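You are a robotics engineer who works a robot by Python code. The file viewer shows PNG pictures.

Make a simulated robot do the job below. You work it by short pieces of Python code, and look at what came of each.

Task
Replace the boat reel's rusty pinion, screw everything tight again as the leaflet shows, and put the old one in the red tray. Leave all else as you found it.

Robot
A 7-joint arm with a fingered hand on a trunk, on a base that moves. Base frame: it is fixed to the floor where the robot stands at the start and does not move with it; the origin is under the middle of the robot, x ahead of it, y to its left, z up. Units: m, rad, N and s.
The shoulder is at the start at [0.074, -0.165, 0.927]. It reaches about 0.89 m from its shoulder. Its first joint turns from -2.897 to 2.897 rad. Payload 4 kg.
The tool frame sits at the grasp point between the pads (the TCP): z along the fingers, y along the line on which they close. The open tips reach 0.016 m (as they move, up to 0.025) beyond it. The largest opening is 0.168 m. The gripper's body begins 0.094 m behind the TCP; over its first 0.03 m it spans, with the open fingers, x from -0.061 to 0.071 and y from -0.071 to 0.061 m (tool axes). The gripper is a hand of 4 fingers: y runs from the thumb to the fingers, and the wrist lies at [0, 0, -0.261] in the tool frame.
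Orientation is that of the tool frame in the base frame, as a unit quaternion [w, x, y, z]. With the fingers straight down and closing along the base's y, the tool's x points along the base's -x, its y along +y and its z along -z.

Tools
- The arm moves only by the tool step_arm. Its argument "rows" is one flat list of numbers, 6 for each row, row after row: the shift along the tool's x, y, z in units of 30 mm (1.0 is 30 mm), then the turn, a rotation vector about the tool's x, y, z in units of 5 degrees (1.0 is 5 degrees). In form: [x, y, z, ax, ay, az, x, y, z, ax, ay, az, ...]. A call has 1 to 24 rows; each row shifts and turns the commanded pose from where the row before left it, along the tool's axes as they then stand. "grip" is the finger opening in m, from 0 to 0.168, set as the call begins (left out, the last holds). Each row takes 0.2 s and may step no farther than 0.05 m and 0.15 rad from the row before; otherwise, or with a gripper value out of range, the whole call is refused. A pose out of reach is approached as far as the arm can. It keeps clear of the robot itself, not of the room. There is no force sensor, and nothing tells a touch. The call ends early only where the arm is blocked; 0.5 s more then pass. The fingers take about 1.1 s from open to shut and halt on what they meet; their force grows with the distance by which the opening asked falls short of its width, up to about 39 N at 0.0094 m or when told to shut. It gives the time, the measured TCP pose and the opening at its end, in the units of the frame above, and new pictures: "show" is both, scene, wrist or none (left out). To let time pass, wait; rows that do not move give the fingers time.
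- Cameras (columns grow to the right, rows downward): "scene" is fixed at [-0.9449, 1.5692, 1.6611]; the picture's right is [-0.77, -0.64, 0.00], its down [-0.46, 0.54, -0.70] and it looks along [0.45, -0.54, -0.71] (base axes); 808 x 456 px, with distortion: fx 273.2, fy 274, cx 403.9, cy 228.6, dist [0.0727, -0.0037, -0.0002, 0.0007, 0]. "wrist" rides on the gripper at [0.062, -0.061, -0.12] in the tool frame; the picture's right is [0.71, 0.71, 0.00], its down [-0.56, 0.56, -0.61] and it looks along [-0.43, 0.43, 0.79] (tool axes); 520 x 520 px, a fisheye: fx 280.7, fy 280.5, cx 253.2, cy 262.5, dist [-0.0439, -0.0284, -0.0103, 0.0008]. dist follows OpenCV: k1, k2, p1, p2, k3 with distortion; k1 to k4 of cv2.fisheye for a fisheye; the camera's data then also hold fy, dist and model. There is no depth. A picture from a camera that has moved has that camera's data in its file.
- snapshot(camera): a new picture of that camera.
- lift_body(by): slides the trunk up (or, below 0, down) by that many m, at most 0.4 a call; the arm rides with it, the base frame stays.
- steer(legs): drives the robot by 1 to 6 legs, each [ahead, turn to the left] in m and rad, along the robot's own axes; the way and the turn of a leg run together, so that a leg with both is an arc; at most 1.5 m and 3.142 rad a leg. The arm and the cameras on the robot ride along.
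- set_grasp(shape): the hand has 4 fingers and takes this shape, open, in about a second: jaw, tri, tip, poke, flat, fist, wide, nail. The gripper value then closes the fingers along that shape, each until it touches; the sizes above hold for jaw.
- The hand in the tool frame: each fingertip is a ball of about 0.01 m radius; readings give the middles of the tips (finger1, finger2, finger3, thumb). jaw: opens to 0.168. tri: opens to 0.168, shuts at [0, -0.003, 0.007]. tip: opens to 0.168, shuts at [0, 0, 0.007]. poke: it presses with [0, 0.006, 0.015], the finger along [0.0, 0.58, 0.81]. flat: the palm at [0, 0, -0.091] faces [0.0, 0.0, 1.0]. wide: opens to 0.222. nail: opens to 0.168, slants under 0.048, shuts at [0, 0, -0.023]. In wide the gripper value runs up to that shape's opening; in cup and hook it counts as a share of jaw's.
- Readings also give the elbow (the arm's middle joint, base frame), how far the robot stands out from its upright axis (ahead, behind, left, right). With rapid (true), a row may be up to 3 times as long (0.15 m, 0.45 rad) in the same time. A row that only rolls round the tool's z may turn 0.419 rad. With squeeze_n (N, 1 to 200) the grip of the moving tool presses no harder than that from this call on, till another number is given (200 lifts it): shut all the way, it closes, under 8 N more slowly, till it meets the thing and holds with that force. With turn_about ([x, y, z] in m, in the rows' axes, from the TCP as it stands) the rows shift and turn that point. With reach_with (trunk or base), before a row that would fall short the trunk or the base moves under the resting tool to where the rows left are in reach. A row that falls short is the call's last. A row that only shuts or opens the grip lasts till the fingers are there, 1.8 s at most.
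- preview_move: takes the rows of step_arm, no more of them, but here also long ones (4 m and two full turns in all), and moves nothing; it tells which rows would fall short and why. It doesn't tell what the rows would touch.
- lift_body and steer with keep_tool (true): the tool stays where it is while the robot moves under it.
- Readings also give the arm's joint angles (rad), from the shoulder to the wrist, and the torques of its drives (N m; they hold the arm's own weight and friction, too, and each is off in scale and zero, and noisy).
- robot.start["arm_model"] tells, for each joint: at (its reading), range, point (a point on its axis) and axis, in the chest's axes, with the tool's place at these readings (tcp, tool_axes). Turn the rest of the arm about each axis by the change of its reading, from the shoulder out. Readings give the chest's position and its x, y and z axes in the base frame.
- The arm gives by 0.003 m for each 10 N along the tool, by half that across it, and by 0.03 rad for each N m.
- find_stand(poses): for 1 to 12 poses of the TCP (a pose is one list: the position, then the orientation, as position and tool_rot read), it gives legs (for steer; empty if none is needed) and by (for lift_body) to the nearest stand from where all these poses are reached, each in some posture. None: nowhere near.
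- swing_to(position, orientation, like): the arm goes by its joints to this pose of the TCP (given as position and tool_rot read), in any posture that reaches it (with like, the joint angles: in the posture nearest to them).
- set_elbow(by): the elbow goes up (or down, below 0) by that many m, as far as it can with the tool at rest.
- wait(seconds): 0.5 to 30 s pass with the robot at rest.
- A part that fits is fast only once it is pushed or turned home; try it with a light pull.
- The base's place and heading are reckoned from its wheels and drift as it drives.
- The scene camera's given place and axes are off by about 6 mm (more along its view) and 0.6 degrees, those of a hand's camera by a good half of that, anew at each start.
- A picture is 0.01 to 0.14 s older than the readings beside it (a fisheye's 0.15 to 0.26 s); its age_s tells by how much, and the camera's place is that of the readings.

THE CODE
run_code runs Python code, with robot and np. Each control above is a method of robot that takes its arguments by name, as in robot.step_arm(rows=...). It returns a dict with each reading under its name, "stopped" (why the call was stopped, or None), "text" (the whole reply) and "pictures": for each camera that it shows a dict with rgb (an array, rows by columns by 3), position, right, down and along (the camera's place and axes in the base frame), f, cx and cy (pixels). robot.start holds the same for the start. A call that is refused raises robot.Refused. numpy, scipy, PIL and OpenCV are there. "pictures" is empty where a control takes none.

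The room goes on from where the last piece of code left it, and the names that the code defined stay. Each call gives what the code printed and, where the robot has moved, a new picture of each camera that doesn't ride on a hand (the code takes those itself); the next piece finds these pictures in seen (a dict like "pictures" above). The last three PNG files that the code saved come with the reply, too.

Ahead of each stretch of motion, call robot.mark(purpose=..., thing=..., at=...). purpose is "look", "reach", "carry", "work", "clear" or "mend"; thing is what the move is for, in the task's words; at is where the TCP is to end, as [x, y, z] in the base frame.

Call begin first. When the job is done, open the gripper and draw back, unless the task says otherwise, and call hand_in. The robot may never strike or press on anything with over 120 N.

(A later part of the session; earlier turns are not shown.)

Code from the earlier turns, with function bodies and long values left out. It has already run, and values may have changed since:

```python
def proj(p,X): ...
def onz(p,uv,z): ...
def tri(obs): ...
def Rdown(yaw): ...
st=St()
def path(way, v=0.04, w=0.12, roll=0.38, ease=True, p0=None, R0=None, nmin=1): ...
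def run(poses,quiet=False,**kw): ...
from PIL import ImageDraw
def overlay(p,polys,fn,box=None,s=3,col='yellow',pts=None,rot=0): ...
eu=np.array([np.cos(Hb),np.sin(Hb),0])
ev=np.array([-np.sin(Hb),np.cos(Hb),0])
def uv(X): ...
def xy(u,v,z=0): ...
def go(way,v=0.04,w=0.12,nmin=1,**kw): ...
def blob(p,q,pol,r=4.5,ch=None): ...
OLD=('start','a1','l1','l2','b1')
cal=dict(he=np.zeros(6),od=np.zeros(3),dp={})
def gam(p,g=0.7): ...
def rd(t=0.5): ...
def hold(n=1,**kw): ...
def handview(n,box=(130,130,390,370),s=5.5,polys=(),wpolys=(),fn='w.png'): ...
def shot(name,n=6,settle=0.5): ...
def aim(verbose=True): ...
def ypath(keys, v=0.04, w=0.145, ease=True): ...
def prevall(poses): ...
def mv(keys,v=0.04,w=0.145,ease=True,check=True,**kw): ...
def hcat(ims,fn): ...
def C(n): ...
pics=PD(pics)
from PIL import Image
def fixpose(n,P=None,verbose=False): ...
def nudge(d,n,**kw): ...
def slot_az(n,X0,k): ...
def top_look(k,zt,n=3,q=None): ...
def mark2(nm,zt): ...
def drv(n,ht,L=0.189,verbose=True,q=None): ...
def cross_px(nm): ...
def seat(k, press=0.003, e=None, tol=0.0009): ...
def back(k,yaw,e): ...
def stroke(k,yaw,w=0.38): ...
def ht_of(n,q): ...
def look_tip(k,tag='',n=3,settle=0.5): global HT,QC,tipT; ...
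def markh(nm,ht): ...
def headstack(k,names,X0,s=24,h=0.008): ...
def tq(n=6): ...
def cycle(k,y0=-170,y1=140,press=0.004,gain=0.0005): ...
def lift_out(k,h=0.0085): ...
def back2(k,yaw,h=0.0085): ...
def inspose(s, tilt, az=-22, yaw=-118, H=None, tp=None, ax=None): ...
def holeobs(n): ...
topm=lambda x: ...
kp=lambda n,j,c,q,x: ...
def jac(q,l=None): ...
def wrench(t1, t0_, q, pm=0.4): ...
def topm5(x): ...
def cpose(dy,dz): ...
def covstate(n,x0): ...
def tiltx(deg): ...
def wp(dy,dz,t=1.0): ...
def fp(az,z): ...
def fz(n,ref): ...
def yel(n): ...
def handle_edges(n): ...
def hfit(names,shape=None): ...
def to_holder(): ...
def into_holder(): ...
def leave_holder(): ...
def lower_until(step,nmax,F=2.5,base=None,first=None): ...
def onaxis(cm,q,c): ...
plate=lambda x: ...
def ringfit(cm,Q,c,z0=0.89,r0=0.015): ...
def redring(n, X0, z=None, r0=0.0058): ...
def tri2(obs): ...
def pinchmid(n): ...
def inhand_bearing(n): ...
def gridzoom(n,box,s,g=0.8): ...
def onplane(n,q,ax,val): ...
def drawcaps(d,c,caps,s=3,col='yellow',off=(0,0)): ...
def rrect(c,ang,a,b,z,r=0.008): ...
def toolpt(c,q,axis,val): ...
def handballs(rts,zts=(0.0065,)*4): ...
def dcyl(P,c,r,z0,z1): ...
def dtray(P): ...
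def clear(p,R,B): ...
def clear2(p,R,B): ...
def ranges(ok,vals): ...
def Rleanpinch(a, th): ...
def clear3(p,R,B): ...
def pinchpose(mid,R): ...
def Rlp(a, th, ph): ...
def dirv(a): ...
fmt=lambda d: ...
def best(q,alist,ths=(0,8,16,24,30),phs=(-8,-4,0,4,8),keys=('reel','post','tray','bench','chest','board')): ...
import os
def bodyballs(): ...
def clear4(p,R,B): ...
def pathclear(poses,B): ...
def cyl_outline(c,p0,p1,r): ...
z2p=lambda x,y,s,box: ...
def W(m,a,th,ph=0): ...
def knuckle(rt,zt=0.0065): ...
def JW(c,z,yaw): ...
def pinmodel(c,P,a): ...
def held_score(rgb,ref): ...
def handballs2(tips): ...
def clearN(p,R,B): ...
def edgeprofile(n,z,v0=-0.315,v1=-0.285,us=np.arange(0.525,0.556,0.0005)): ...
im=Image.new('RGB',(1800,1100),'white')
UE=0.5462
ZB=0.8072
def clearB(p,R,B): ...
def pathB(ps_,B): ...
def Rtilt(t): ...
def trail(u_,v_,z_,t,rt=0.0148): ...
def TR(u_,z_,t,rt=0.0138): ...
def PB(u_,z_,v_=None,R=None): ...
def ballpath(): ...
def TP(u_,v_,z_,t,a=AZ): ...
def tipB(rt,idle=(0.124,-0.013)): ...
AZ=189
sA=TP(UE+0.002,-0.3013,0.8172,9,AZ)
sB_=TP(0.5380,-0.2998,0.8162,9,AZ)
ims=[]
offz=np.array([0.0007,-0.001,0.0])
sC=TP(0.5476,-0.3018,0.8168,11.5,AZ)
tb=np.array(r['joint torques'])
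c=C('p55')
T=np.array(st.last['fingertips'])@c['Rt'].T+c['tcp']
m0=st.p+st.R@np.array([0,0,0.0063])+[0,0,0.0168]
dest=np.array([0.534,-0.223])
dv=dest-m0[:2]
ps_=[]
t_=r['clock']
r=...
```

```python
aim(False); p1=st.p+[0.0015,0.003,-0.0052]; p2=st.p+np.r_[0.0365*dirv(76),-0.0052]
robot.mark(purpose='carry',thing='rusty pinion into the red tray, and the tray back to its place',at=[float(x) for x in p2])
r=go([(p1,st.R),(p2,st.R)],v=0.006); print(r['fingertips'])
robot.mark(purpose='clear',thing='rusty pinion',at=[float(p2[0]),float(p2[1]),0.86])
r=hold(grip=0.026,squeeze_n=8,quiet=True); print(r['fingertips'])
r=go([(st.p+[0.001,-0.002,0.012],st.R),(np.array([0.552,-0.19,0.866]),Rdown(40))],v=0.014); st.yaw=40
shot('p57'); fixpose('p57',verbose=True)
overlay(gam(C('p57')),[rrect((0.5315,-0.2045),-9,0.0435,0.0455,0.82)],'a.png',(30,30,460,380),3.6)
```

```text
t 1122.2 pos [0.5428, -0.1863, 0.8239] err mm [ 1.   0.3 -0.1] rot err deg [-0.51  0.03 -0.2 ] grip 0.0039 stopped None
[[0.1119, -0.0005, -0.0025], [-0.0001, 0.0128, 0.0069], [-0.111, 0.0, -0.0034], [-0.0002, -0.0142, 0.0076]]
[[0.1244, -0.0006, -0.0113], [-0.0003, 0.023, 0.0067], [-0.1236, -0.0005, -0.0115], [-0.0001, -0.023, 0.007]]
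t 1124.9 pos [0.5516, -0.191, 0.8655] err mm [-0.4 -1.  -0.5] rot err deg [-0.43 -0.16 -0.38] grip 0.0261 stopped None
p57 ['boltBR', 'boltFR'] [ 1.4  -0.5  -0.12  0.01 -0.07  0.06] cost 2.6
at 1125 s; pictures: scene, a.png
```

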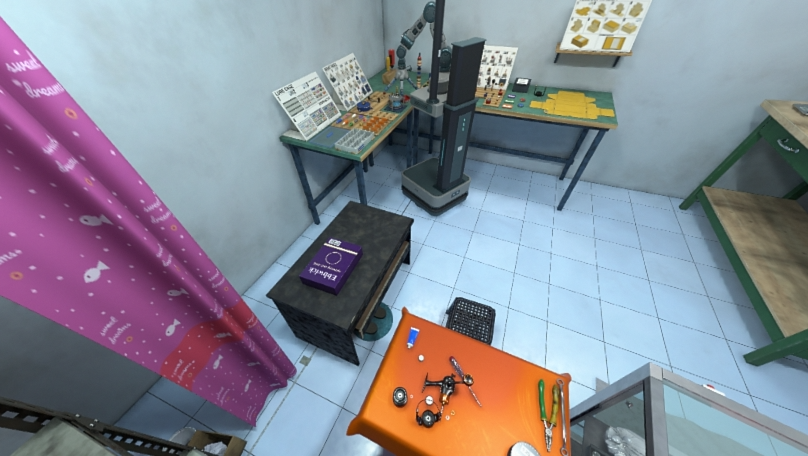

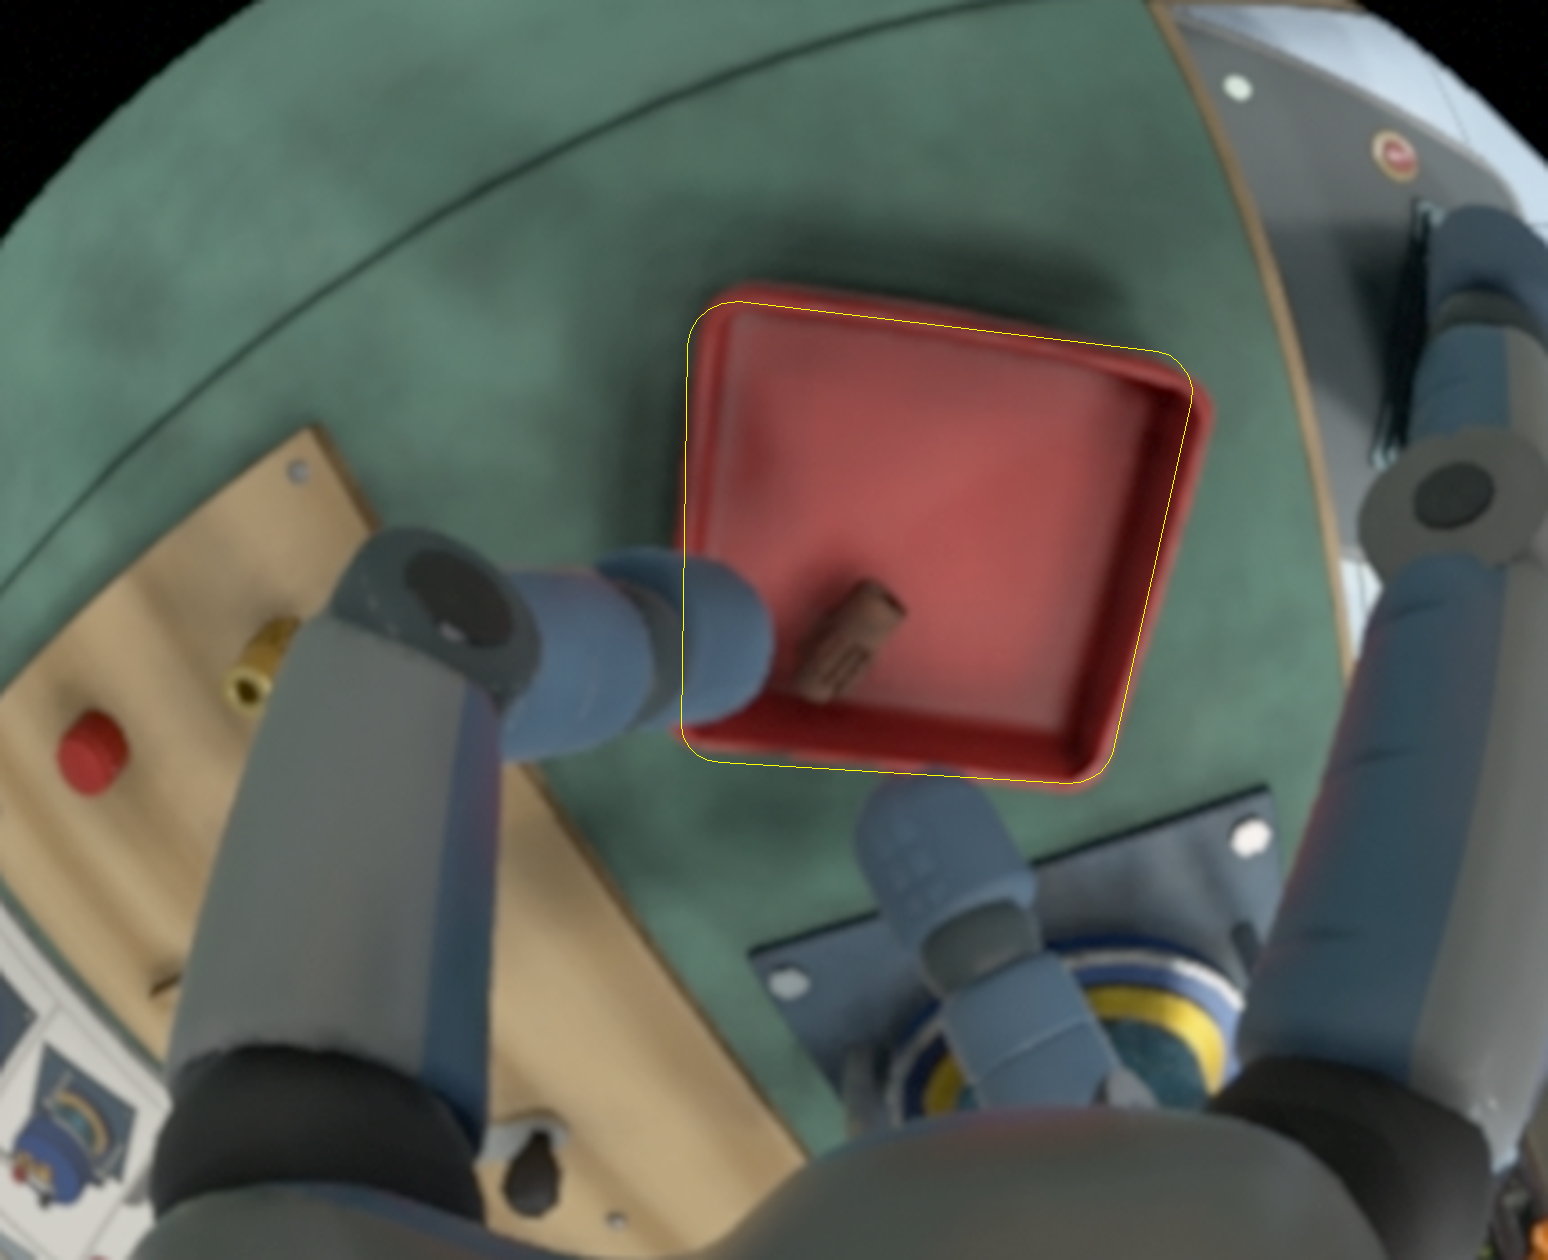

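```python
NP0=np.array([0.665,-0.205,0.832]); names=['p6','p9','p18','p34','p38','p43','p57']; ims=[]; boxes={}
for n in names:
    if n not in cal['dp']: fixpose(n)
    q=proj(C(n),NP0-[0,0,0.008]); b=(int(q[0])-22,int(q[1])-22,int(q[0])+22,int(q[1])+22); boxes[n]=b; im=gridzoom(n,b,11); ImageDraw.Draw(im).text((200,460),n,fill='white'); ims.append(im)
im=Image.new('RGB',(484*4,484*2))
for i,x in enumerate(ims): im.paste(x,(i%4*484,i//4*484))
im.save('a.png'); print(boxes)
```

```text
Traceback (most recent call last):
  File "code346", line 4, in <module>
    q=proj(C(n),NP0-[0,0,0.008]); b=(int(q[0])-22,int(q[1])-22,int(q[0])+22,int(q[1])+22); boxes[n]=b; im=gridzoom(n,b,11); ImageDraw.Draw(im).text((200,460),n,fill='white'); ims.append(im)
                                                                                                          ~~~~~~~~^^^^^^^^
  File "code274", line 11, in gridzoom
    im=zoom(n,box,s,g=g); d=ImageDraw.Draw(im)
  File "code82", line 7, in zoom
    if st_: lo,hi=np.percentile(a,[0.5,99.5]); a=np.clip((a-lo)/(hi-lo),0,1)**g*255
                  ~~~~~~~~~~~~~^^^^^^^^^^^^^^
IndexError: index -1 is out of bounds for axis 0 with size 0
at 1125 s; pictures: none, as the robot has not moved
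```

```python
import inspect
NP0=np.array([0.665,-0.205,0.82])
vis=[]
for n in pics:
    if n in('start',) or 'f' not in pics[n] or pics[n].get('model')!='fisheye': continue
    try: c=C(n)
    except Exception as e: continue
    q=proj(c,NP0); d=np.linalg.norm(NP0-c['position'])
    if 15<q[0]<505 and 15<q[1]<505 and np.hypot(q[0]-253,q[1]-262)<250 and d<0.3:
        vis.append((round(d,3),n,np.round(q).tolist(),n in OLD,np.round(c['position'],3).tolist()))
for v_ in sorted(vis)[:60]: print(v_)
```

```text
(np.float64(0.132), 'p44', [137.0, 71.0], False, [0.614, -0.208, 0.941])
(np.float64(0.133), 'p36', [118.0, 73.0], False, [0.604, -0.217, 0.938])
(np.float64(0.136), 'n15', [153.0, 126.0], False, [0.67, -0.155, 0.947])
(np.float64(0.136), 'p39', [119.0, 79.0], False, [0.605, -0.221, 0.94])
(np.float64(0.136), 'p55', [327.0, 74.0], False, [0.654, -0.178, 0.952])
(np.float64(0.137), 'n16', [153.0, 127.0], False, [0.67, -0.154, 0.947])
(np.float64(0.137), 'p53', [329.0, 76.0], False, [0.661, -0.176, 0.953])
(np.float64(0.137), 'p54', [315.0, 62.0], False, [0.651, -0.177, 0.953])
(np.float64(0.138), 'p52', [336.0, 80.0], False, [0.652, -0.177, 0.955])
(np.float64(0.142), 'p32', [108.0, 68.0], False, [0.596, -0.218, 0.944])
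(np.float64(0.143), 'p35', [132.0, 72.0], False, [0.606, -0.216, 0.95])
(np.float64(0.148), 'p40', [127.0, 73.0], False, [0.602, -0.219, 0.953])
(np.float64(0.148), 'p42', [127.0, 73.0], False, [0.602, -0.218, 0.953])
(np.float64(0.148), 'p49', [237.0, 58.0], False, [0.587, -0.213, 0.946])
(np.float64(0.149), 'p41', [128.0, 71.0], False, [0.602, -0.217, 0.954])
(np.float64(0.149), 'p47', [190.0, 59.0], False, [0.569, -0.217, 0.933])
(np.float64(0.149), 'p51', [346.0, 92.0], False, [0.666, -0.172, 0.966])
(np.float64(0.15), 'p45', [178.0, 71.0], False, [0.565, -0.225, 0.93])
(np.float64(0.151), 'p46', [181.0, 71.0], False, [0.566, -0.225, 0.932])
(np.float64(0.152), 'p48', [213.0, 58.0], False, [0.576, -0.215, 0.943])
(np.float64(0.154), 'n14', [163.0, 119.0], False, [0.671, -0.155, 0.966])
(np.float64(0.155), 'p50', [217.0, 76.0], False, [0.596, -0.221, 0.958])
(np.float64(0.176), 'p33', [71.0, 223.0], False, [0.541, -0.226, 0.942])
(np.float64(0.183), 'p8', [178.0, 288.0], False, [0.57, -0.114, 0.947])
(np.float64(0.188), 'p7', [178.0, 284.0], False, [0.569, -0.112, 0.952])
(np.float64(0.203), 'p6', [189.0, 261.0], False, [0.569, -0.116, 0.975])
(np.float64(0.205), 'p25', [25.0, 170.0], False, [0.512, -0.236, 0.953])
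(np.float64(0.21), 'p34', [171.0, 76.0], False, [0.609, -0.22, 1.022])
(np.float64(0.21), 'p43', [166.0, 82.0], False, [0.607, -0.223, 1.021])
(np.float64(0.21), 'p56', [68.0, 259.0], False, [0.535, -0.304, 0.952])
(np.float64(0.212), 'p37', [68.0, 262.0], False, [0.533, -0.308, 0.951])
(np.float64(0.212), 'p38', [69.0, 263.0], False, [0.534, -0.308, 0.95])
(np.float64(0.216), 'p57', [103.0, 209.0], False, [0.546, -0.274, 0.987])
(np.float64(0.217), 'p28', [19.0, 200.0], False, [0.495, -0.237, 0.951])
(np.float64(0.217), 'p9', [188.0, 250.0], False, [0.569, -0.112, 0.991])
(np.float64(0.219), 'p19', [18.0, 184.0], False, [0.474, -0.259, 0.912])
(np.float64(0.223), 'p18', [24.0, 169.0], False, [0.48, -0.266, 0.929])
(np.float64(0.223), 'p20', [22.0, 174.0], False, [0.47, -0.254, 0.916])
(np.float64(0.225), 'p22', [30.0, 184.0], False, [0.469, -0.257, 0.917])
(np.float64(0.226), 'p21', [30.0, 184.0], False, [0.468, -0.257, 0.917])
(np.float64(0.229), 'p23', [38.0, 176.0], False, [0.469, -0.257, 0.927])
(np.float64(0.237), 'p16', [255.0, 399.0], False, [0.473, -0.215, 0.957])
(np.float64(0.238), 'p17', [261.0, 402.0], False, [0.471, -0.22, 0.957])
(np.float64(0.264), 'p15', [232.0, 349.0], False, [0.448, -0.225, 0.968])
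(np.float64(0.265), 'h4', [59.0, 290.0], False, [0.621, 0.015, 0.961])
(np.float64(0.265), 'h5', [59.0, 290.0], False, [0.621, 0.015, 0.961])
(np.float64(0.268), 'p24', [75.0, 176.0], False, [0.499, -0.248, 1.025])
(np.float64(0.274), 'c1', [188.0, 135.0], False, [0.607, -0.148, 1.082])
at 1125 s; pictures: none, as the robot has not moved
```

```python
def newpin_outline(c,X,ztop=0.8322):
    # upright pinion, collar up; X = xy
    P_=np.array([X[0],X[1],ztop-0.0125]); return pinmodel(c,P_,np.array([0,0,-1.]))
def crop_over(n,X,half=28,s=8,curves=None,g=0.8):
    c=C(n); q=proj(c,X); box=[int(q[0]-half),int(q[1]-half),int(q[0]+half),int(q[1]+half)]
    box=[max(box[0],0),max(box[1],0),min(box[2],520),min(box[3],520)]
    im=gridzoom(n,box,s,g=g); d=ImageDraw.Draw(im)
    for cu in (curves(c) if curves else []):
        u=proj(c,np.array(cu)); d.line([((a+.5-box[0])*s,(b+.5-box[1])*s) for a,b in u],fill='lime',width=1)
    d.text((5,im.height-14),n,fill='yellow'); return im
ims=[crop_over(n,NP0,half=30,s=8) for n in ['p44','n15','p55','p8']]
hcat(ims,'a.png')
ims=[crop_over(n,NP0,half=30,s=8) for n in ['p33','p34','p57','p45']]
hcat(ims,'b.png')
Image.fromarray(pics['p57']['rgb']).resize((1040,1040)).save('c.png')
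```

```text
at 1125 s; pictures: a.png, b.png, c.png
```

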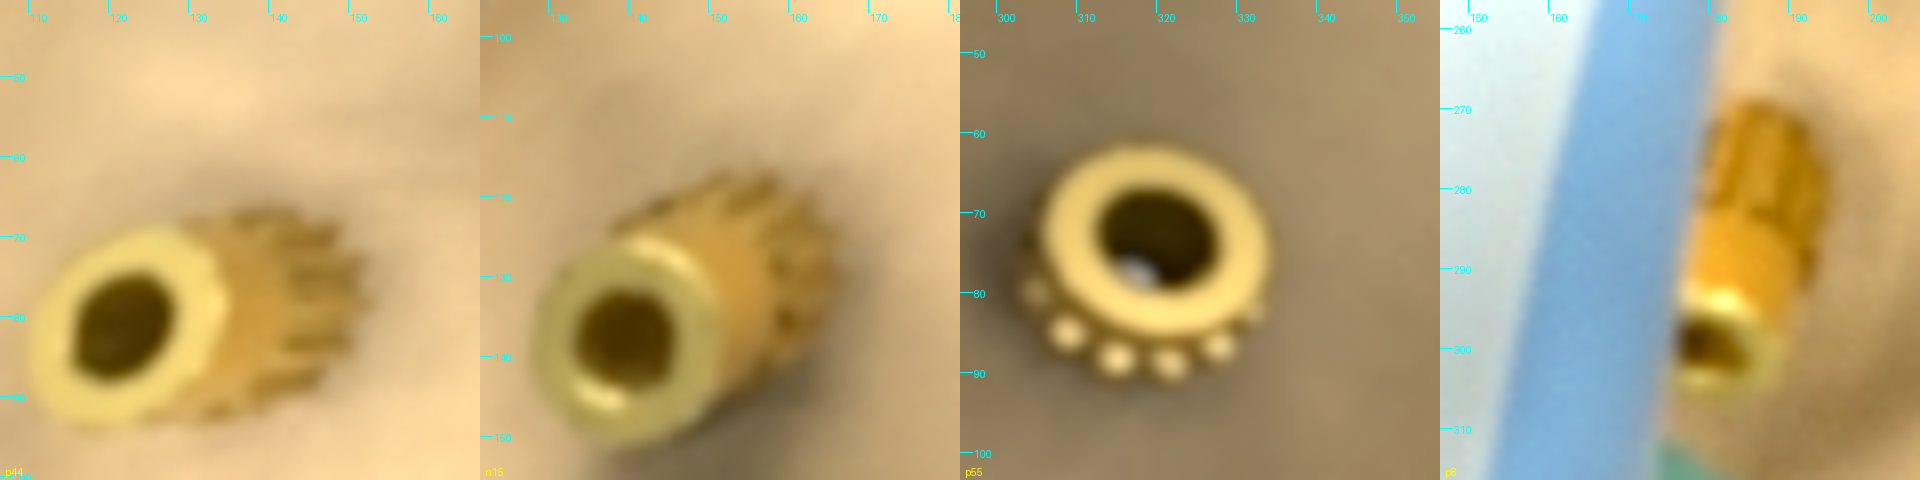

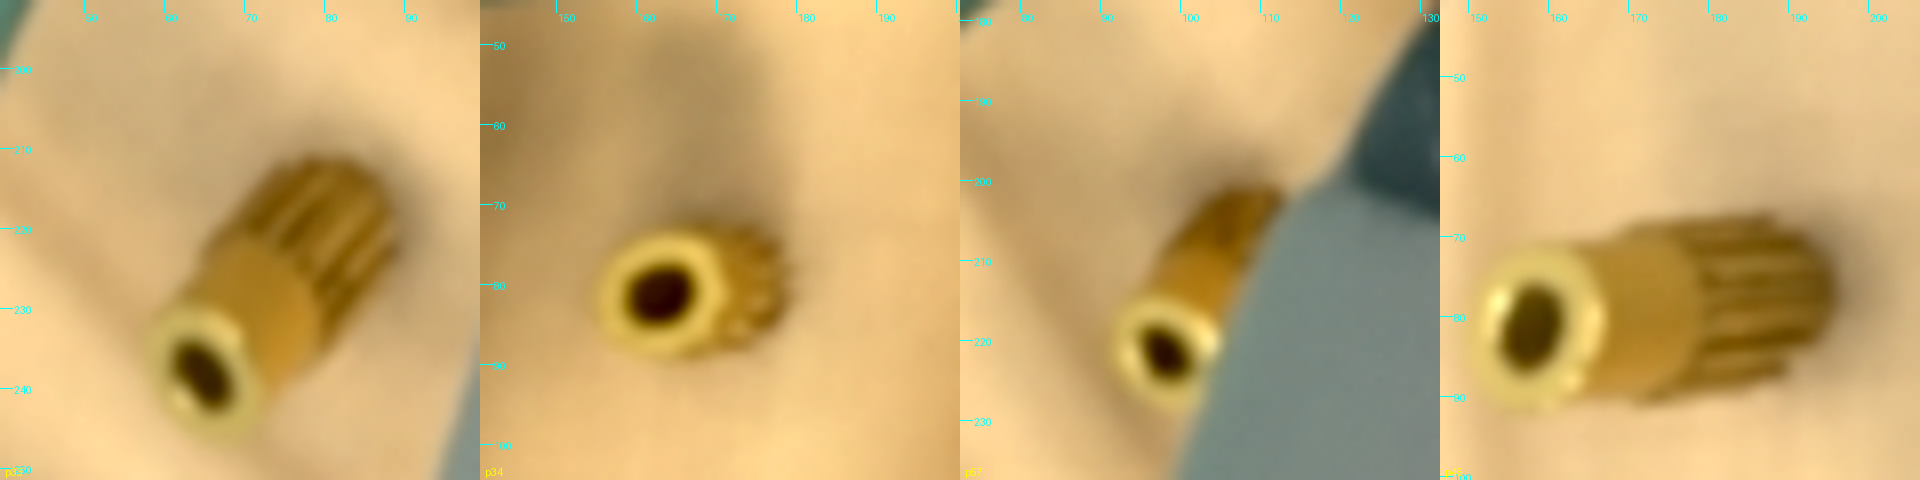

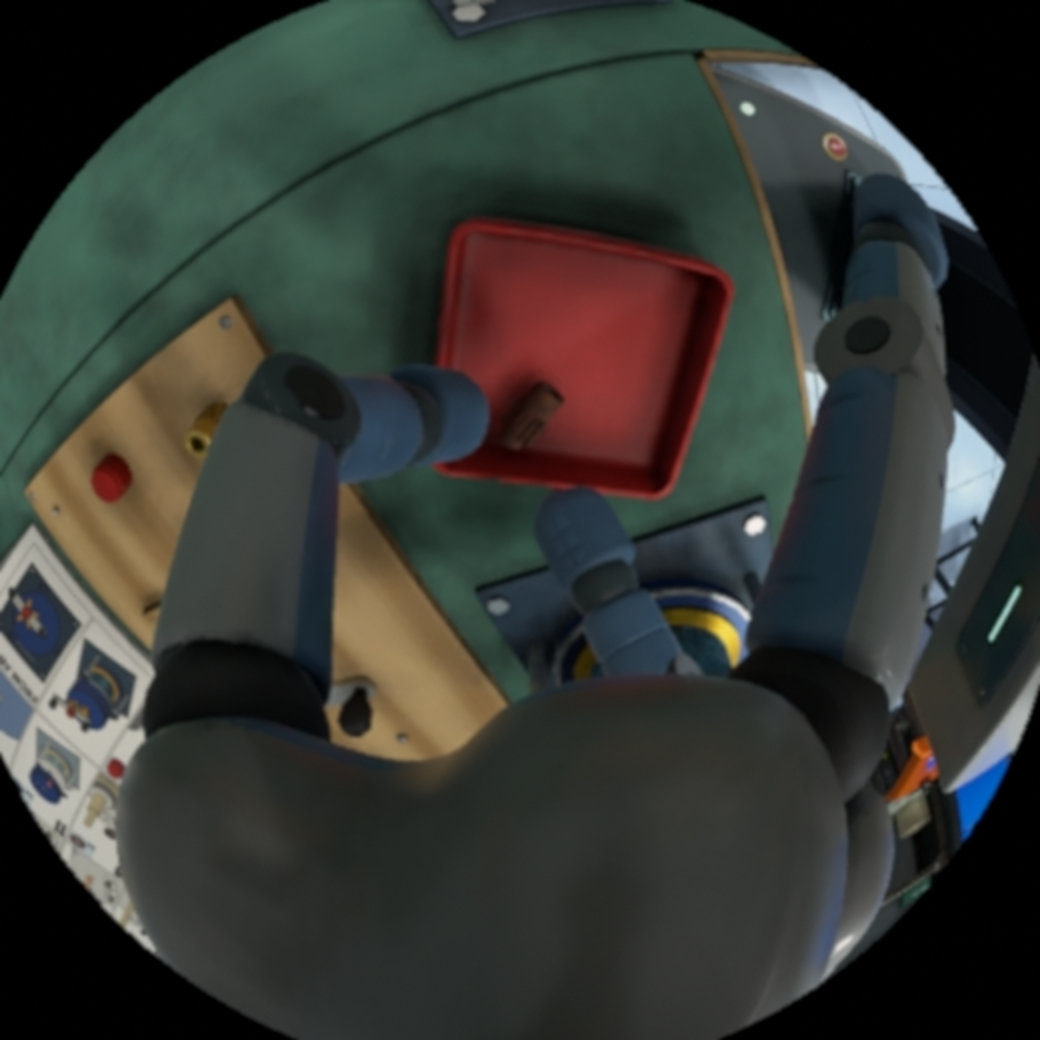

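```python
print(len(OLD), list(OLD)[:10], list(OLD)[-5:])
obs={}
X0=np.array([0.665,-0.205,0.832])
for n in ['p44','p36','p39','p55','p53','p54','p52','p32','p35','p40','p42','p49','p41','p47','p51','p45','p46','p48','p50','p33','p34','p43','p56','p37','p38','p57','p6','p9','p18']:
    c=C(n); q=proj(c,X0); s=280/np.linalg.norm(X0-c['position']); q1=q
    for i in range(4): q1=blob(pics[n],q1,-1,0.0055*s)
    X=onz(c,q1,0.832); obs[n]=q1
    print(n,np.round(q,1),np.round(q1,1),np.round(X,4),'fixed' if n in cal['dp'] else '')
```

```text
5 ['start', 'a1', 'l1', 'l2', 'b1'] ['start', 'a1', 'l1', 'l2', 'b1']
p44 [126.6  71.6] [136.8  70.8] [ 0.6602 -0.2055  0.832 ] fixed
p36 [105.7  74.3] [126.2  79.1] [ 0.6536 -0.2038  0.832 ] 
p39 [107.4  81.5] [121.6  82.3] [ 0.6574 -0.2053  0.832 ] fixed
p55 [329.9  70.4] [320.5  73.1] [ 0.6658 -0.2006  0.832 ] fixed
p53 [332.9  72.7] [323.7  75. ] [ 0.6659 -0.2007  0.832 ] fixed
p54 [318.1  57.4] [308.7  60.2] [ 0.6657 -0.2005  0.832 ] fixed
p52 [339.   76.2] [329.7  78.5] [ 0.6657 -0.2006  0.832 ] fixed
p32 [96.3 68.9] [91.7 77.5] [ 0.6655 -0.2003  0.832 ] fixed
p35 [121.2  72.4] [134.7  74.3] [ 0.6574 -0.2049  0.832 ] fixed
p40 [116.   74.5] [134.8  78.6] [ 0.6538 -0.204   0.832 ] 
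p42 [116.9  74.2] [134.7  77.6] [ 0.6545 -0.2043  0.832 ] fixed
p49 [223.4  56.7] [220.3  64.4] [ 0.6655 -0.2005  0.832 ] fixed
p41 [117.7  71.9] [135.3  78. ] [ 0.654  -0.2028  0.832 ] 
p47 [173.8  59.1] [191.7  66.2] [ 0.6528 -0.2025  0.832 ] fixed
p51 [350.3  90.3] [342.3  92.5] [ 0.6656 -0.2007  0.832 ] fixed
p45 [160.8  72.9] [177.7  78. ] [ 0.6531 -0.2038  0.832 ] fixed
p46 [164.6  71.9] [181.   77.7] [ 0.6533 -0.2034  0.832 ] fixed
p48 [198.3  57.6] [215.4  63.1] [ 0.6541 -0.2036  0.832 ] fixed
p50 [206.4  76.2] [203.3  83.8] [ 0.6656 -0.2004  0.832 ] fixed
p33 [ 61.3 233.5] [ 65.  238.3] [ 0.6647 -0.2012  0.832 ] fixed
p34 [166.5  75.9] [163.1  81.5] [ 0.6656 -0.2003  0.832 ] fixed
p43 [161.   82.4] [158.7  87.9] [ 0.6653 -0.2007  0.832 ] fixed
p56 [ 61.1 269.2] [ 71.6 262.7] [ 0.6517 -0.2108  0.832 ] 
p37 [ 60.8 273.1] [ 70.  266.4] [ 0.6525 -0.211   0.832 ] 
p38 [ 62.1 273.9] [ 70.7 265.6] [ 0.6526 -0.2124  0.832 ] fixed
p57 [ 96.4 216.8] [ 98.3 221.8] [ 0.665  -0.2008  0.832 ] fixed
p6 [186.2 271.5] [191.7 269.9] [ 0.6652 -0.2006  0.832 ] fixed
p9 [184.8 259.5] [189.8 258.1] [ 0.6653 -0.2008  0.832 ] fixed
p18 [ 16.  179.9] [ 24.7 174.7] [ 0.6481 -0.2066  0.832 ] fixed
at 1125 s; pictures: none, as the robot has not moved
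```

```python
good=['p55','p53','p54','p52','p32','p49','p51','p50','p33','p34','p43','p57','p6','p9']
NP,res_=tri([(C(n),obs[n]) for n in good]); print(np.round(NP,4),[r_.tolist() for r_ in res_])
for yaw in (-102.8,-90,-80,-72.8):
    for B_,nm in ((tipB(0.023),'open'),(tipB(0.015,(0.106,0.001)),'shut')):
        print(yaw,nm,{k:round(v*1000,1) for k,v in clearB(np.array([NP[0],NP[1],0.8325]),Rdown(yaw),B_).items()})
print(st.last['fingertips'],st.last['joint angles'])
```

```text
[ 0.6656 -0.2006  0.8316] [[0.3, 0.4], [0.1, 0.7], [0.3, 0.2], [0.1, 0.2], [0.5, -0.6], [0.3, -0.3], [-0.3, 0.0], [0.4, -0.4], [-0.0, 0.9], [0.3, -0.4], [-0.3, -0.1], [-0.4, -0.0], [0.4, 0.1], [0.5, 0.0]]
-102.8 open {'reel': np.float64(116.8), 'post': np.float64(120.4), 'plate': np.float64(104.7), 'tray': np.float64(50.3), 'chest': np.float64(248.5), 'board': np.float64(8.5), 'rod': np.float64(125.6), 'body': np.float64(92.6), 'newpin': np.float64(4.6), 'pegs': np.float64(18.4), 'bolts': np.float64(107.9)}
-102.8 shut {'reel': np.float64(121.7), 'post': np.float64(123.1), 'plate': np.float64(95.9), 'tray': np.float64(54.5), 'chest': np.float64(254.6), 'board': np.float64(8.5), 'rod': np.float64(125.6), 'body': np.float64(92.6), 'newpin': np.float64(-3.2), 'pegs': np.float64(0.0), 'bolts': np.float64(107.9)}
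-90 open {'reel': np.float64(113.9), 'post': np.float64(96.3), 'plate': np.float64(85.6), 'tray': np.float64(48.3), 'chest': np.float64(249.4), 'board': np.float64(8.5), 'rod': np.float64(123.5), 'body': np.float64(92.6), 'newpin': np.float64(4.3), 'pegs': np.float64(15.2), 'bolts': np.float64(89.8)}
-90 shut {'reel': np.float64(117.6), 'post': np.float64(102.7), 'plate': np.float64(75.3), 'tray': np.float64(52.8), 'chest': np.float64(255.4), 'board': np.float64(8.5), 'rod': np.float64(123.5), 'body': np.float64(92.6), 'newpin': np.float64(-3.5), 'pegs': np.float64(7.1), 'bolts': np.float64(84.9)}
-80 open {'reel': np.float64(93.1), 'post': np.float64(76.3), 'plate': np.float64(67.2), 'tray': np.float64(49.1), 'chest': np.float64(252.1), 'board': np.float64(8.5), 'rod': np.float64(123.4), 'body': np.float64(91.4), 'newpin': np.float64(3.5), 'pegs': np.float64(25.3), 'bolts': np.float64(70.1)}
-80 shut {'reel': np.float64(100.3), 'post': np.float64(87.2), 'plate': np.float64(58.5), 'tray': np.float64(53.5), 'chest': np.float64(257.8), 'board': np.float64(8.5), 'rod': np.float64(123.4), 'body': np.float64(91.4), 'newpin': np.float64(-4.3), 'pegs': np.float64(23.0), 'bolts': np.float64(67.3)}
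-72.8 open {'reel': np.float64(79.0), 'post': np.float64(63.1), 'plate': np.float64(54.8), 'tray': np.float64(50.8), 'chest': np.float64(251.7), 'board': np.float64(8.5), 'rod': np.float64(124.1), 'body': np.float64(93.2), 'newpin': np.float64(3.0), 'pegs': np.float64(37.3), 'bolts': np.float64(56.7)}
-72.8 shut {'reel': np.float64(89.0), 'post': np.float64(76.8), 'plate': np.float64(46.6), 'tray': np.float64(55.0), 'chest': np.float64(260.0), 'board': np.float64(8.5), 'rod': np.float64(124.1), 'body': np.float64(93.2), 'newpin': np.float64(-4.8), 'pegs': np.float64(29.7), 'bolts': np.float64(55.5)}
[[0.1231, -0.0001, -0.0135], [-0.0003, 0.023, 0.0067], [-0.125, 0.0001, -0.0122], [-0.0001, -0.023, 0.007]] [0.969, -1.752, 0.325, 2.206, 0.007, 0.613, -1.669]
at 1125 s; pictures: none, as the robot has not moved
```

```python
src=inspect.getsource(clear4).replace('(0.665,-0.205),0.008,0.8,0.835','(0.6656,-0.2006),0.0066,0.8,0.832'); exec(src)
aim(True)
YN=-80
keys=[((0.62,-0.2,0.872),-5),((0.660,-0.2,0.868),-65),((0.6651,-0.1994,0.853),YN,0.012)]
ps_=ypath(keys); print(len(ps_),pathB(ps_,tipB(0.023))); prevall(ps_)
```

```text
aim-tracked mm [ 0.1 -0.6 -0.2]
16 {'reel': 29.4, 'post': 30.8, 'plate': 68.5, 'tray': 29.7, 'chest': 115.7, 'board': 29.0, 'rod': 47.0, 'body': 59.3, 'newpin': 11.3, 'pegs': 40.7, 'bolts': 63.5}
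at 1125 s; pictures: scene
```

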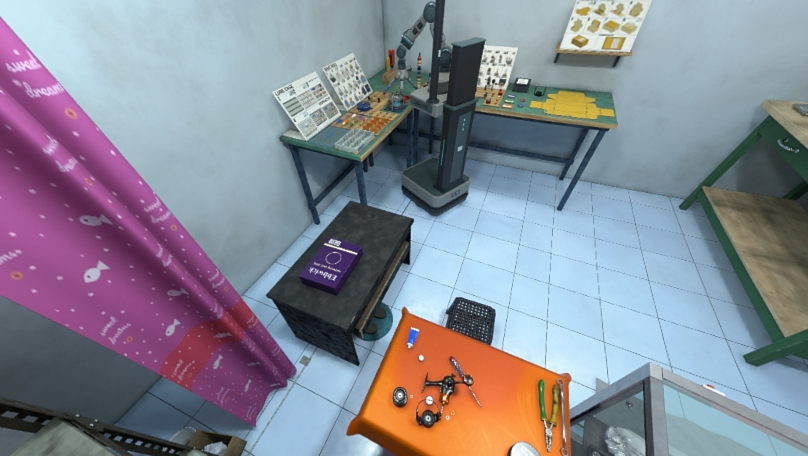

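```python
robot.mark(purpose='reach',thing='new pinion',at=[0.6651,-0.1994,0.8325])
r=mv(keys)
shot('w1'); print(fixpose('w1',verbose=True))
c=C('w1'); NPT=np.array([0.6656,-0.2006,0.832])
q=proj(c,NPT); q1=q
for i in range(4): q1=blob(pics['w1'],q1,-1,0.0055*280/np.linalg.norm(NPT-c['position']))
print(q,q1,onz(c,q1,0.832),'pinch mid',pinchmid('w1'))
hcat([crop_over('w1',NPT,half=60,s=7,curves=lambda c:newpin_outline(c,NPT)),Image.fromarray(pics['w1']['rgb']).resize((840,840))],'a.png')
```

```text
t 1129.1 pos [0.6662, -0.1997, 0.8526] err mm [ 1.1 -0.3 -0.4] rot err deg [-0.34  0.13 -0.34] grip 0.0261 stopped None
w1 ['T1', 'T2'] [ 0.77 -1.14  0.24 -0.01 -0.01  0.02] cost 1.0
2
[255.1213 221.7769] [255.5081 221.4609] [ 0.6656 -0.2003  0.832 ] pinch mid [ 0.6669 -0.2015  0.8465]
at 1130 s; pictures: scene, a.png
```

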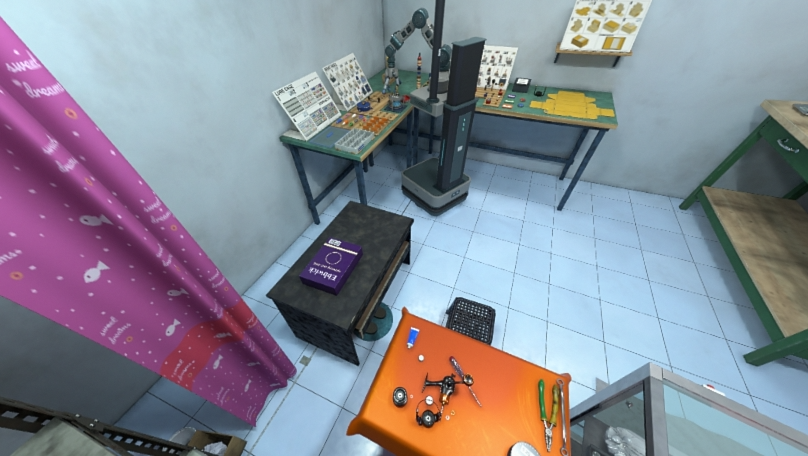

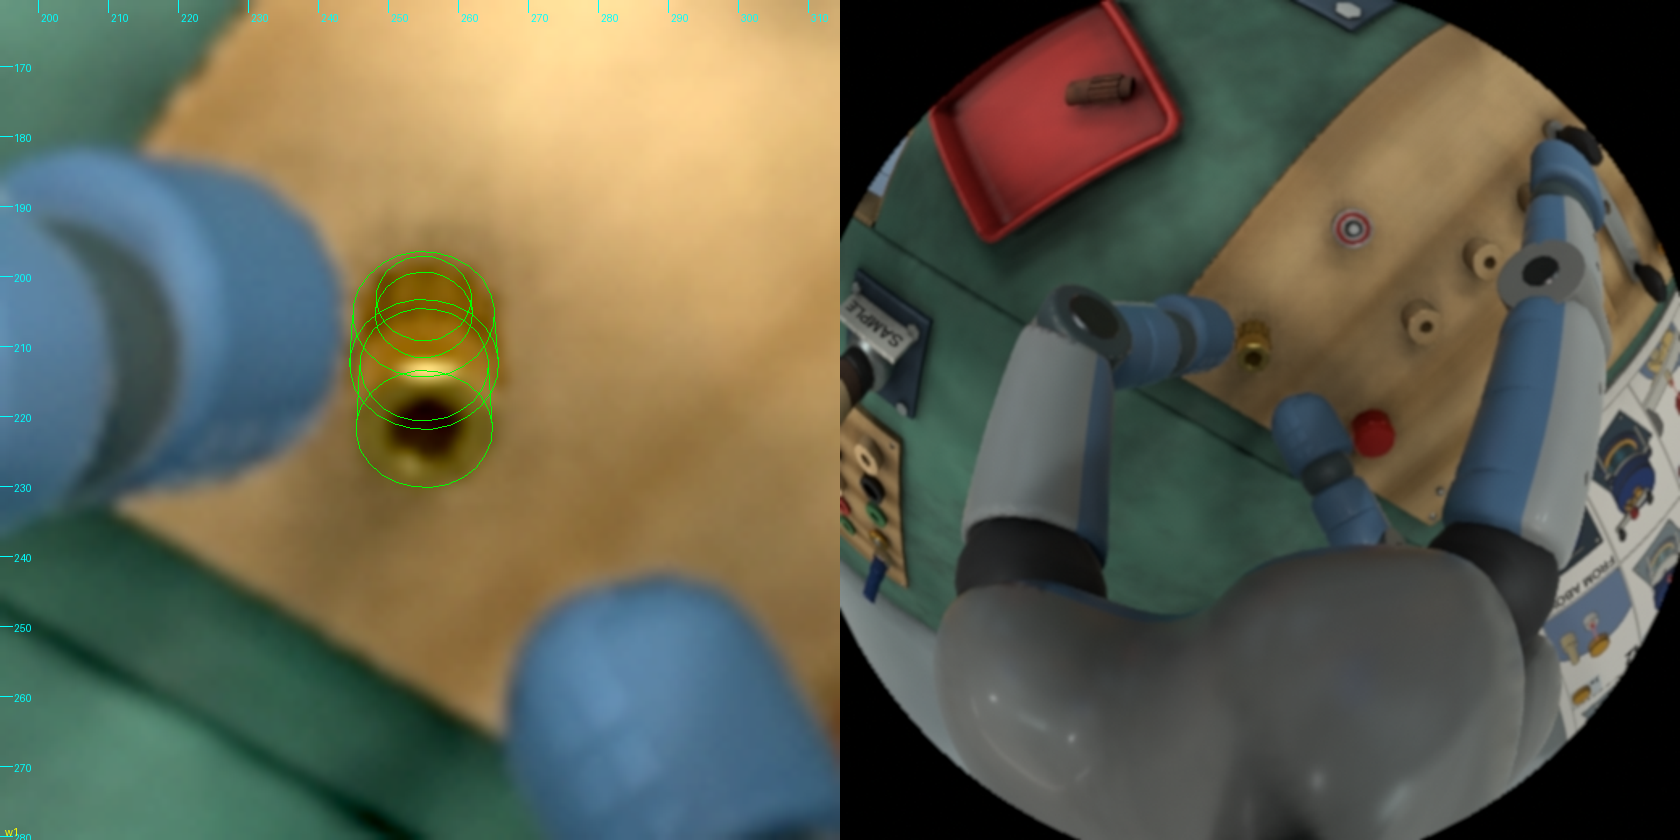

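```python
pm_=pinchmid('w1'); tgt=np.array([0.6656,-0.2004,0.8262]); d_=tgt-pm_; print(d_)
aim(False); P0_=st.p.copy()
r=run([(P0_+np.array([d_[0]*a,d_[1]*a,d_[2]*b]),st.R) for a,b in((0.6,0.2),(1,0.5),(1,0.78),(1,0.94),(1,1))])
shot('w2'); print(fixpose('w2',verbose=True))
c=C('w2'); q=proj(c,NPT); q1=q
for i in range(4): q1=blob(pics['w2'],q1,-1,0.0055*280/np.linalg.norm(NPT-c['position']))
X=onz(c,q1,0.832); print(q,q1,X,'pinch mid',pinchmid('w2'),'off in tool mm',(X-pinchmid('w2'))@c['Rt']*1000)
print(st.last['fingertips'])
hcat([crop_over('w2',NPT,half=60,s=7,curves=lambda c:newpin_outline(c,NPT))],'a.png')
```

```text
[-0.0013  0.0011 -0.0203]
t 1130.8 pos [0.665, -0.1993, 0.8338] err mm [ 1.2 -1.   1.1] rot err deg [-0.25  0.06 -0.43] grip 0.0261 stopped None
w2 ['T1'] [ 0.23 -0.62  0.01 -0.   -0.   -0.  ] cost 0.1
1
[255.5495 243.1007] [255.1036 242.3788] [ 0.6651 -0.2005  0.832 ] pinch mid [ 0.6651 -0.2005  0.8272] off in tool mm [-0.0639 -0.0764 -4.7538]
[[0.1231, -0.0001, -0.0135], [-0.0003, 0.023, 0.0067], [-0.125, 0.0001, -0.0122], [-0.0001, -0.023, 0.007]]
at 1131 s; pictures: scene, a.png
```

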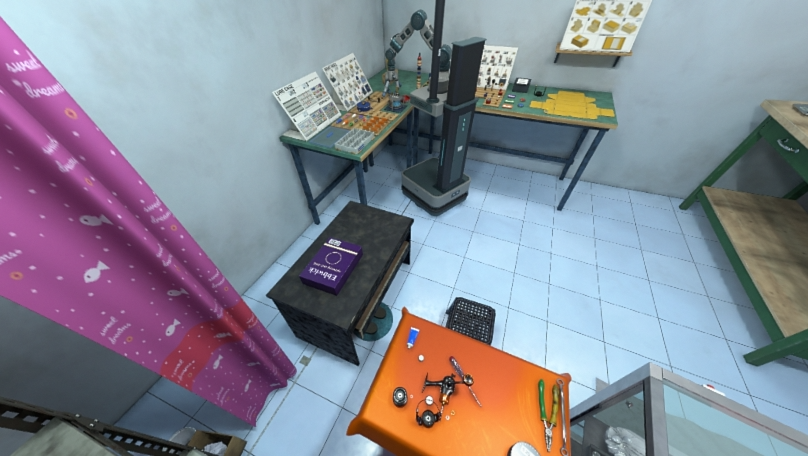

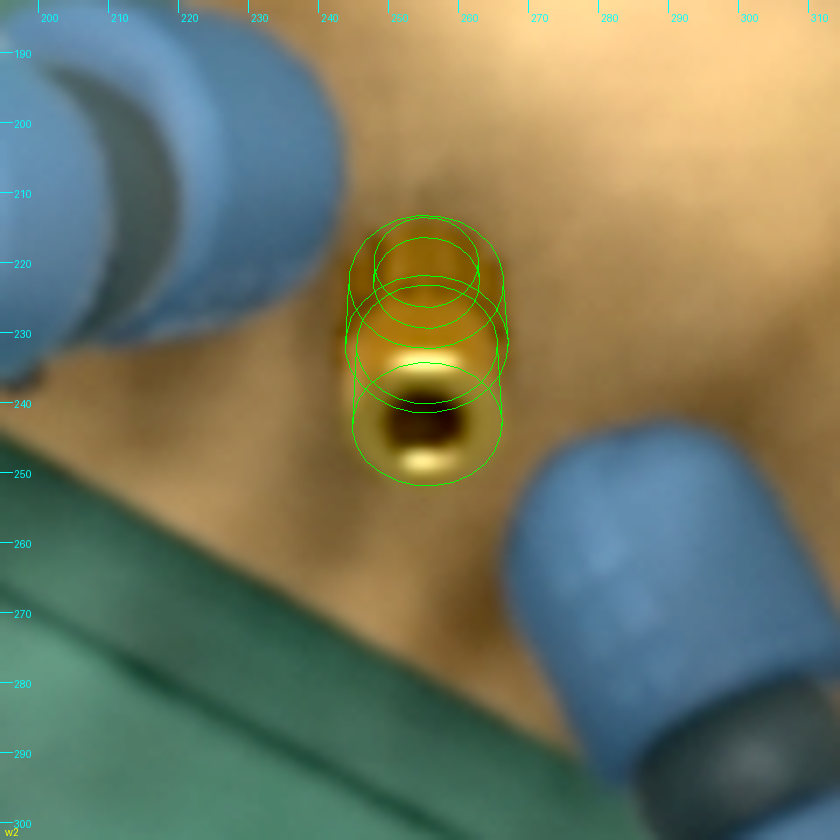

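```python
r=run([(st.p+[0,0,-0.0015],st.R)],quiet=True)
r=hold(grip=0.0,squeeze_n=4); r=rd(0.5); print(r['grip_width'],r['fingertips'])
shot('w3'); print(fixpose('w3',verbose=True)); print(st.last['grip_width'],st.last['fingertips'])
c=C('w3'); q=proj(c,NPT); q1=q
for i in range(4): q1=blob(pics['w3'],q1,-1,0.0055*280/np.linalg.norm(NPT-c['position']))
X=onz(c,q1,0.832); print(q,q1,X,'pinch mid',pinchmid('w3'),'off in tool mm',(X-pinchmid('w3'))@c['Rt']*1000)
hcat([crop_over('w3',NPT,half=45,s=9,curves=lambda c:newpin_outline(c,NPT)),crop_over('w3',NPT,half=45,s=9)],'a.png')
```

```text
t 1133.4 pos [0.6649, -0.2001, 0.8321] err mm [ 1.1 -1.8  0.9] rot err deg [-0.32 -0.03 -0.43] grip 0.0057 stopped None
0.0052 [[0.1082, -0.0002, 0.0007], [-0.0003, 0.0145, 0.0076], [-0.111, -0.0005, -0.0021], [0.0002, -0.0128, 0.0072]]
w3 ['T1', 'T3'] [-0.17 -0.31 -0.25 -0.03 -0.    0.02] cost 0.4
2
0.0052 [[0.1082, -0.0002, 0.0007], [-0.0003, 0.0145, 0.0076], [-0.111, -0.0005, -0.0021], [0.0002, -0.0128, 0.0072]]
[257.3713 245.5066] [256.7057 244.1471] [ 0.6647 -0.2004  0.832 ] pinch mid [ 0.6653 -0.2009  0.8246] off in tool mm [ 0.5881 -0.563  -7.427 ]
at 1134 s; pictures: scene, a.png
```

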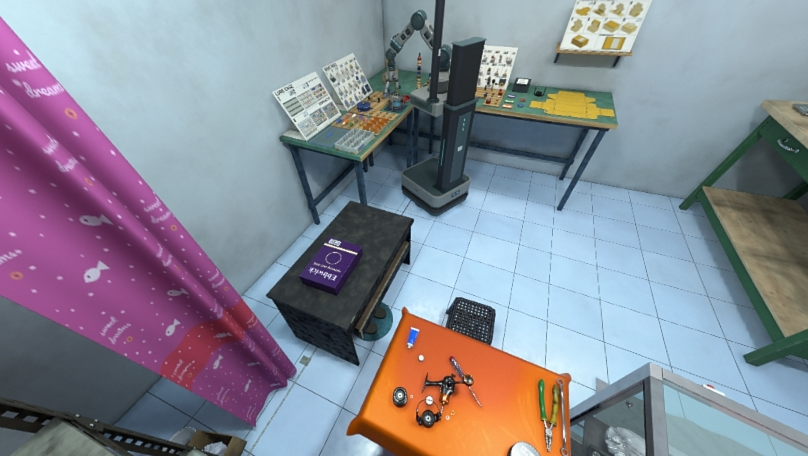

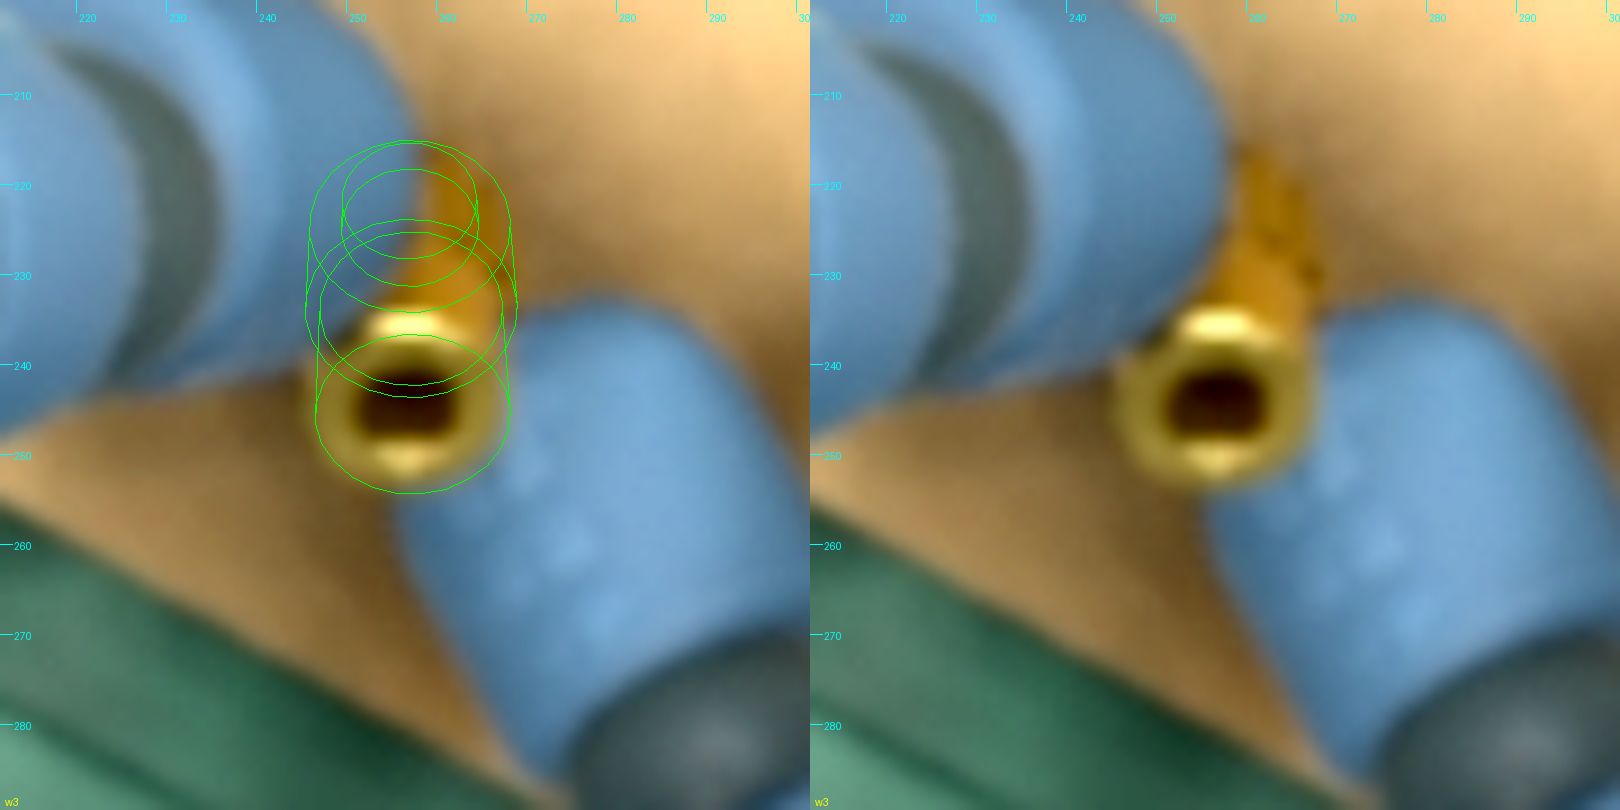

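```python
robot.mark(purpose='carry',thing='new pinion',at=[0.4913,-0.0494,0.914])
aim(False); P0_=st.p.copy(); tq0=np.array(st.last['joint torques'])
r=run([(P0_+[0,0,z],st.R) for z in (0.002,0.006,0.012,0.019,0.027,0.036,0.044)])
shot('w4'); print(st.last['grip_width'],st.last['fingertips'])
c=C('w4'); c3=C('w3'); hT=(np.array([0.6647,-0.2004,0.832])-c3['tcp'])@c3['Rt']; print('top in tool',hT)
Xt=c['tcp']+c['Rt']@hT; q=proj(c,Xt); q1=q
for i in range(4): q1=blob(pics['w4'],q1,-1,0.0055*280/np.linalg.norm(Xt-c['position']))
print(q,q1)
hcat([crop_over('w4',Xt,half=45,s=9,curves=lambda c:newpin_outline(c,Xt,Xt[2])),crop_over('w4',Xt,half=45,s=9)],'a.png')
```

```text
t 1136.1 pos [0.6644, -0.1993, 0.8748] err mm [-0.2  0.5 -1.5] rot err deg [-0.32 -0.03 -0.43] grip 0.0056 stopped None
0.0056 [[0.1082, -0.0002, 0.0007], [-0.0003, 0.0145, 0.0076], [-0.111, -0.0005, -0.0021], [0.0002, -0.0128, 0.0072]]
top in tool [ 0.0005  0.0003 -0.    ]
[256.6978 244.1813] [257.1951 243.9742]
at 1137 s; pictures: scene, a.png
```

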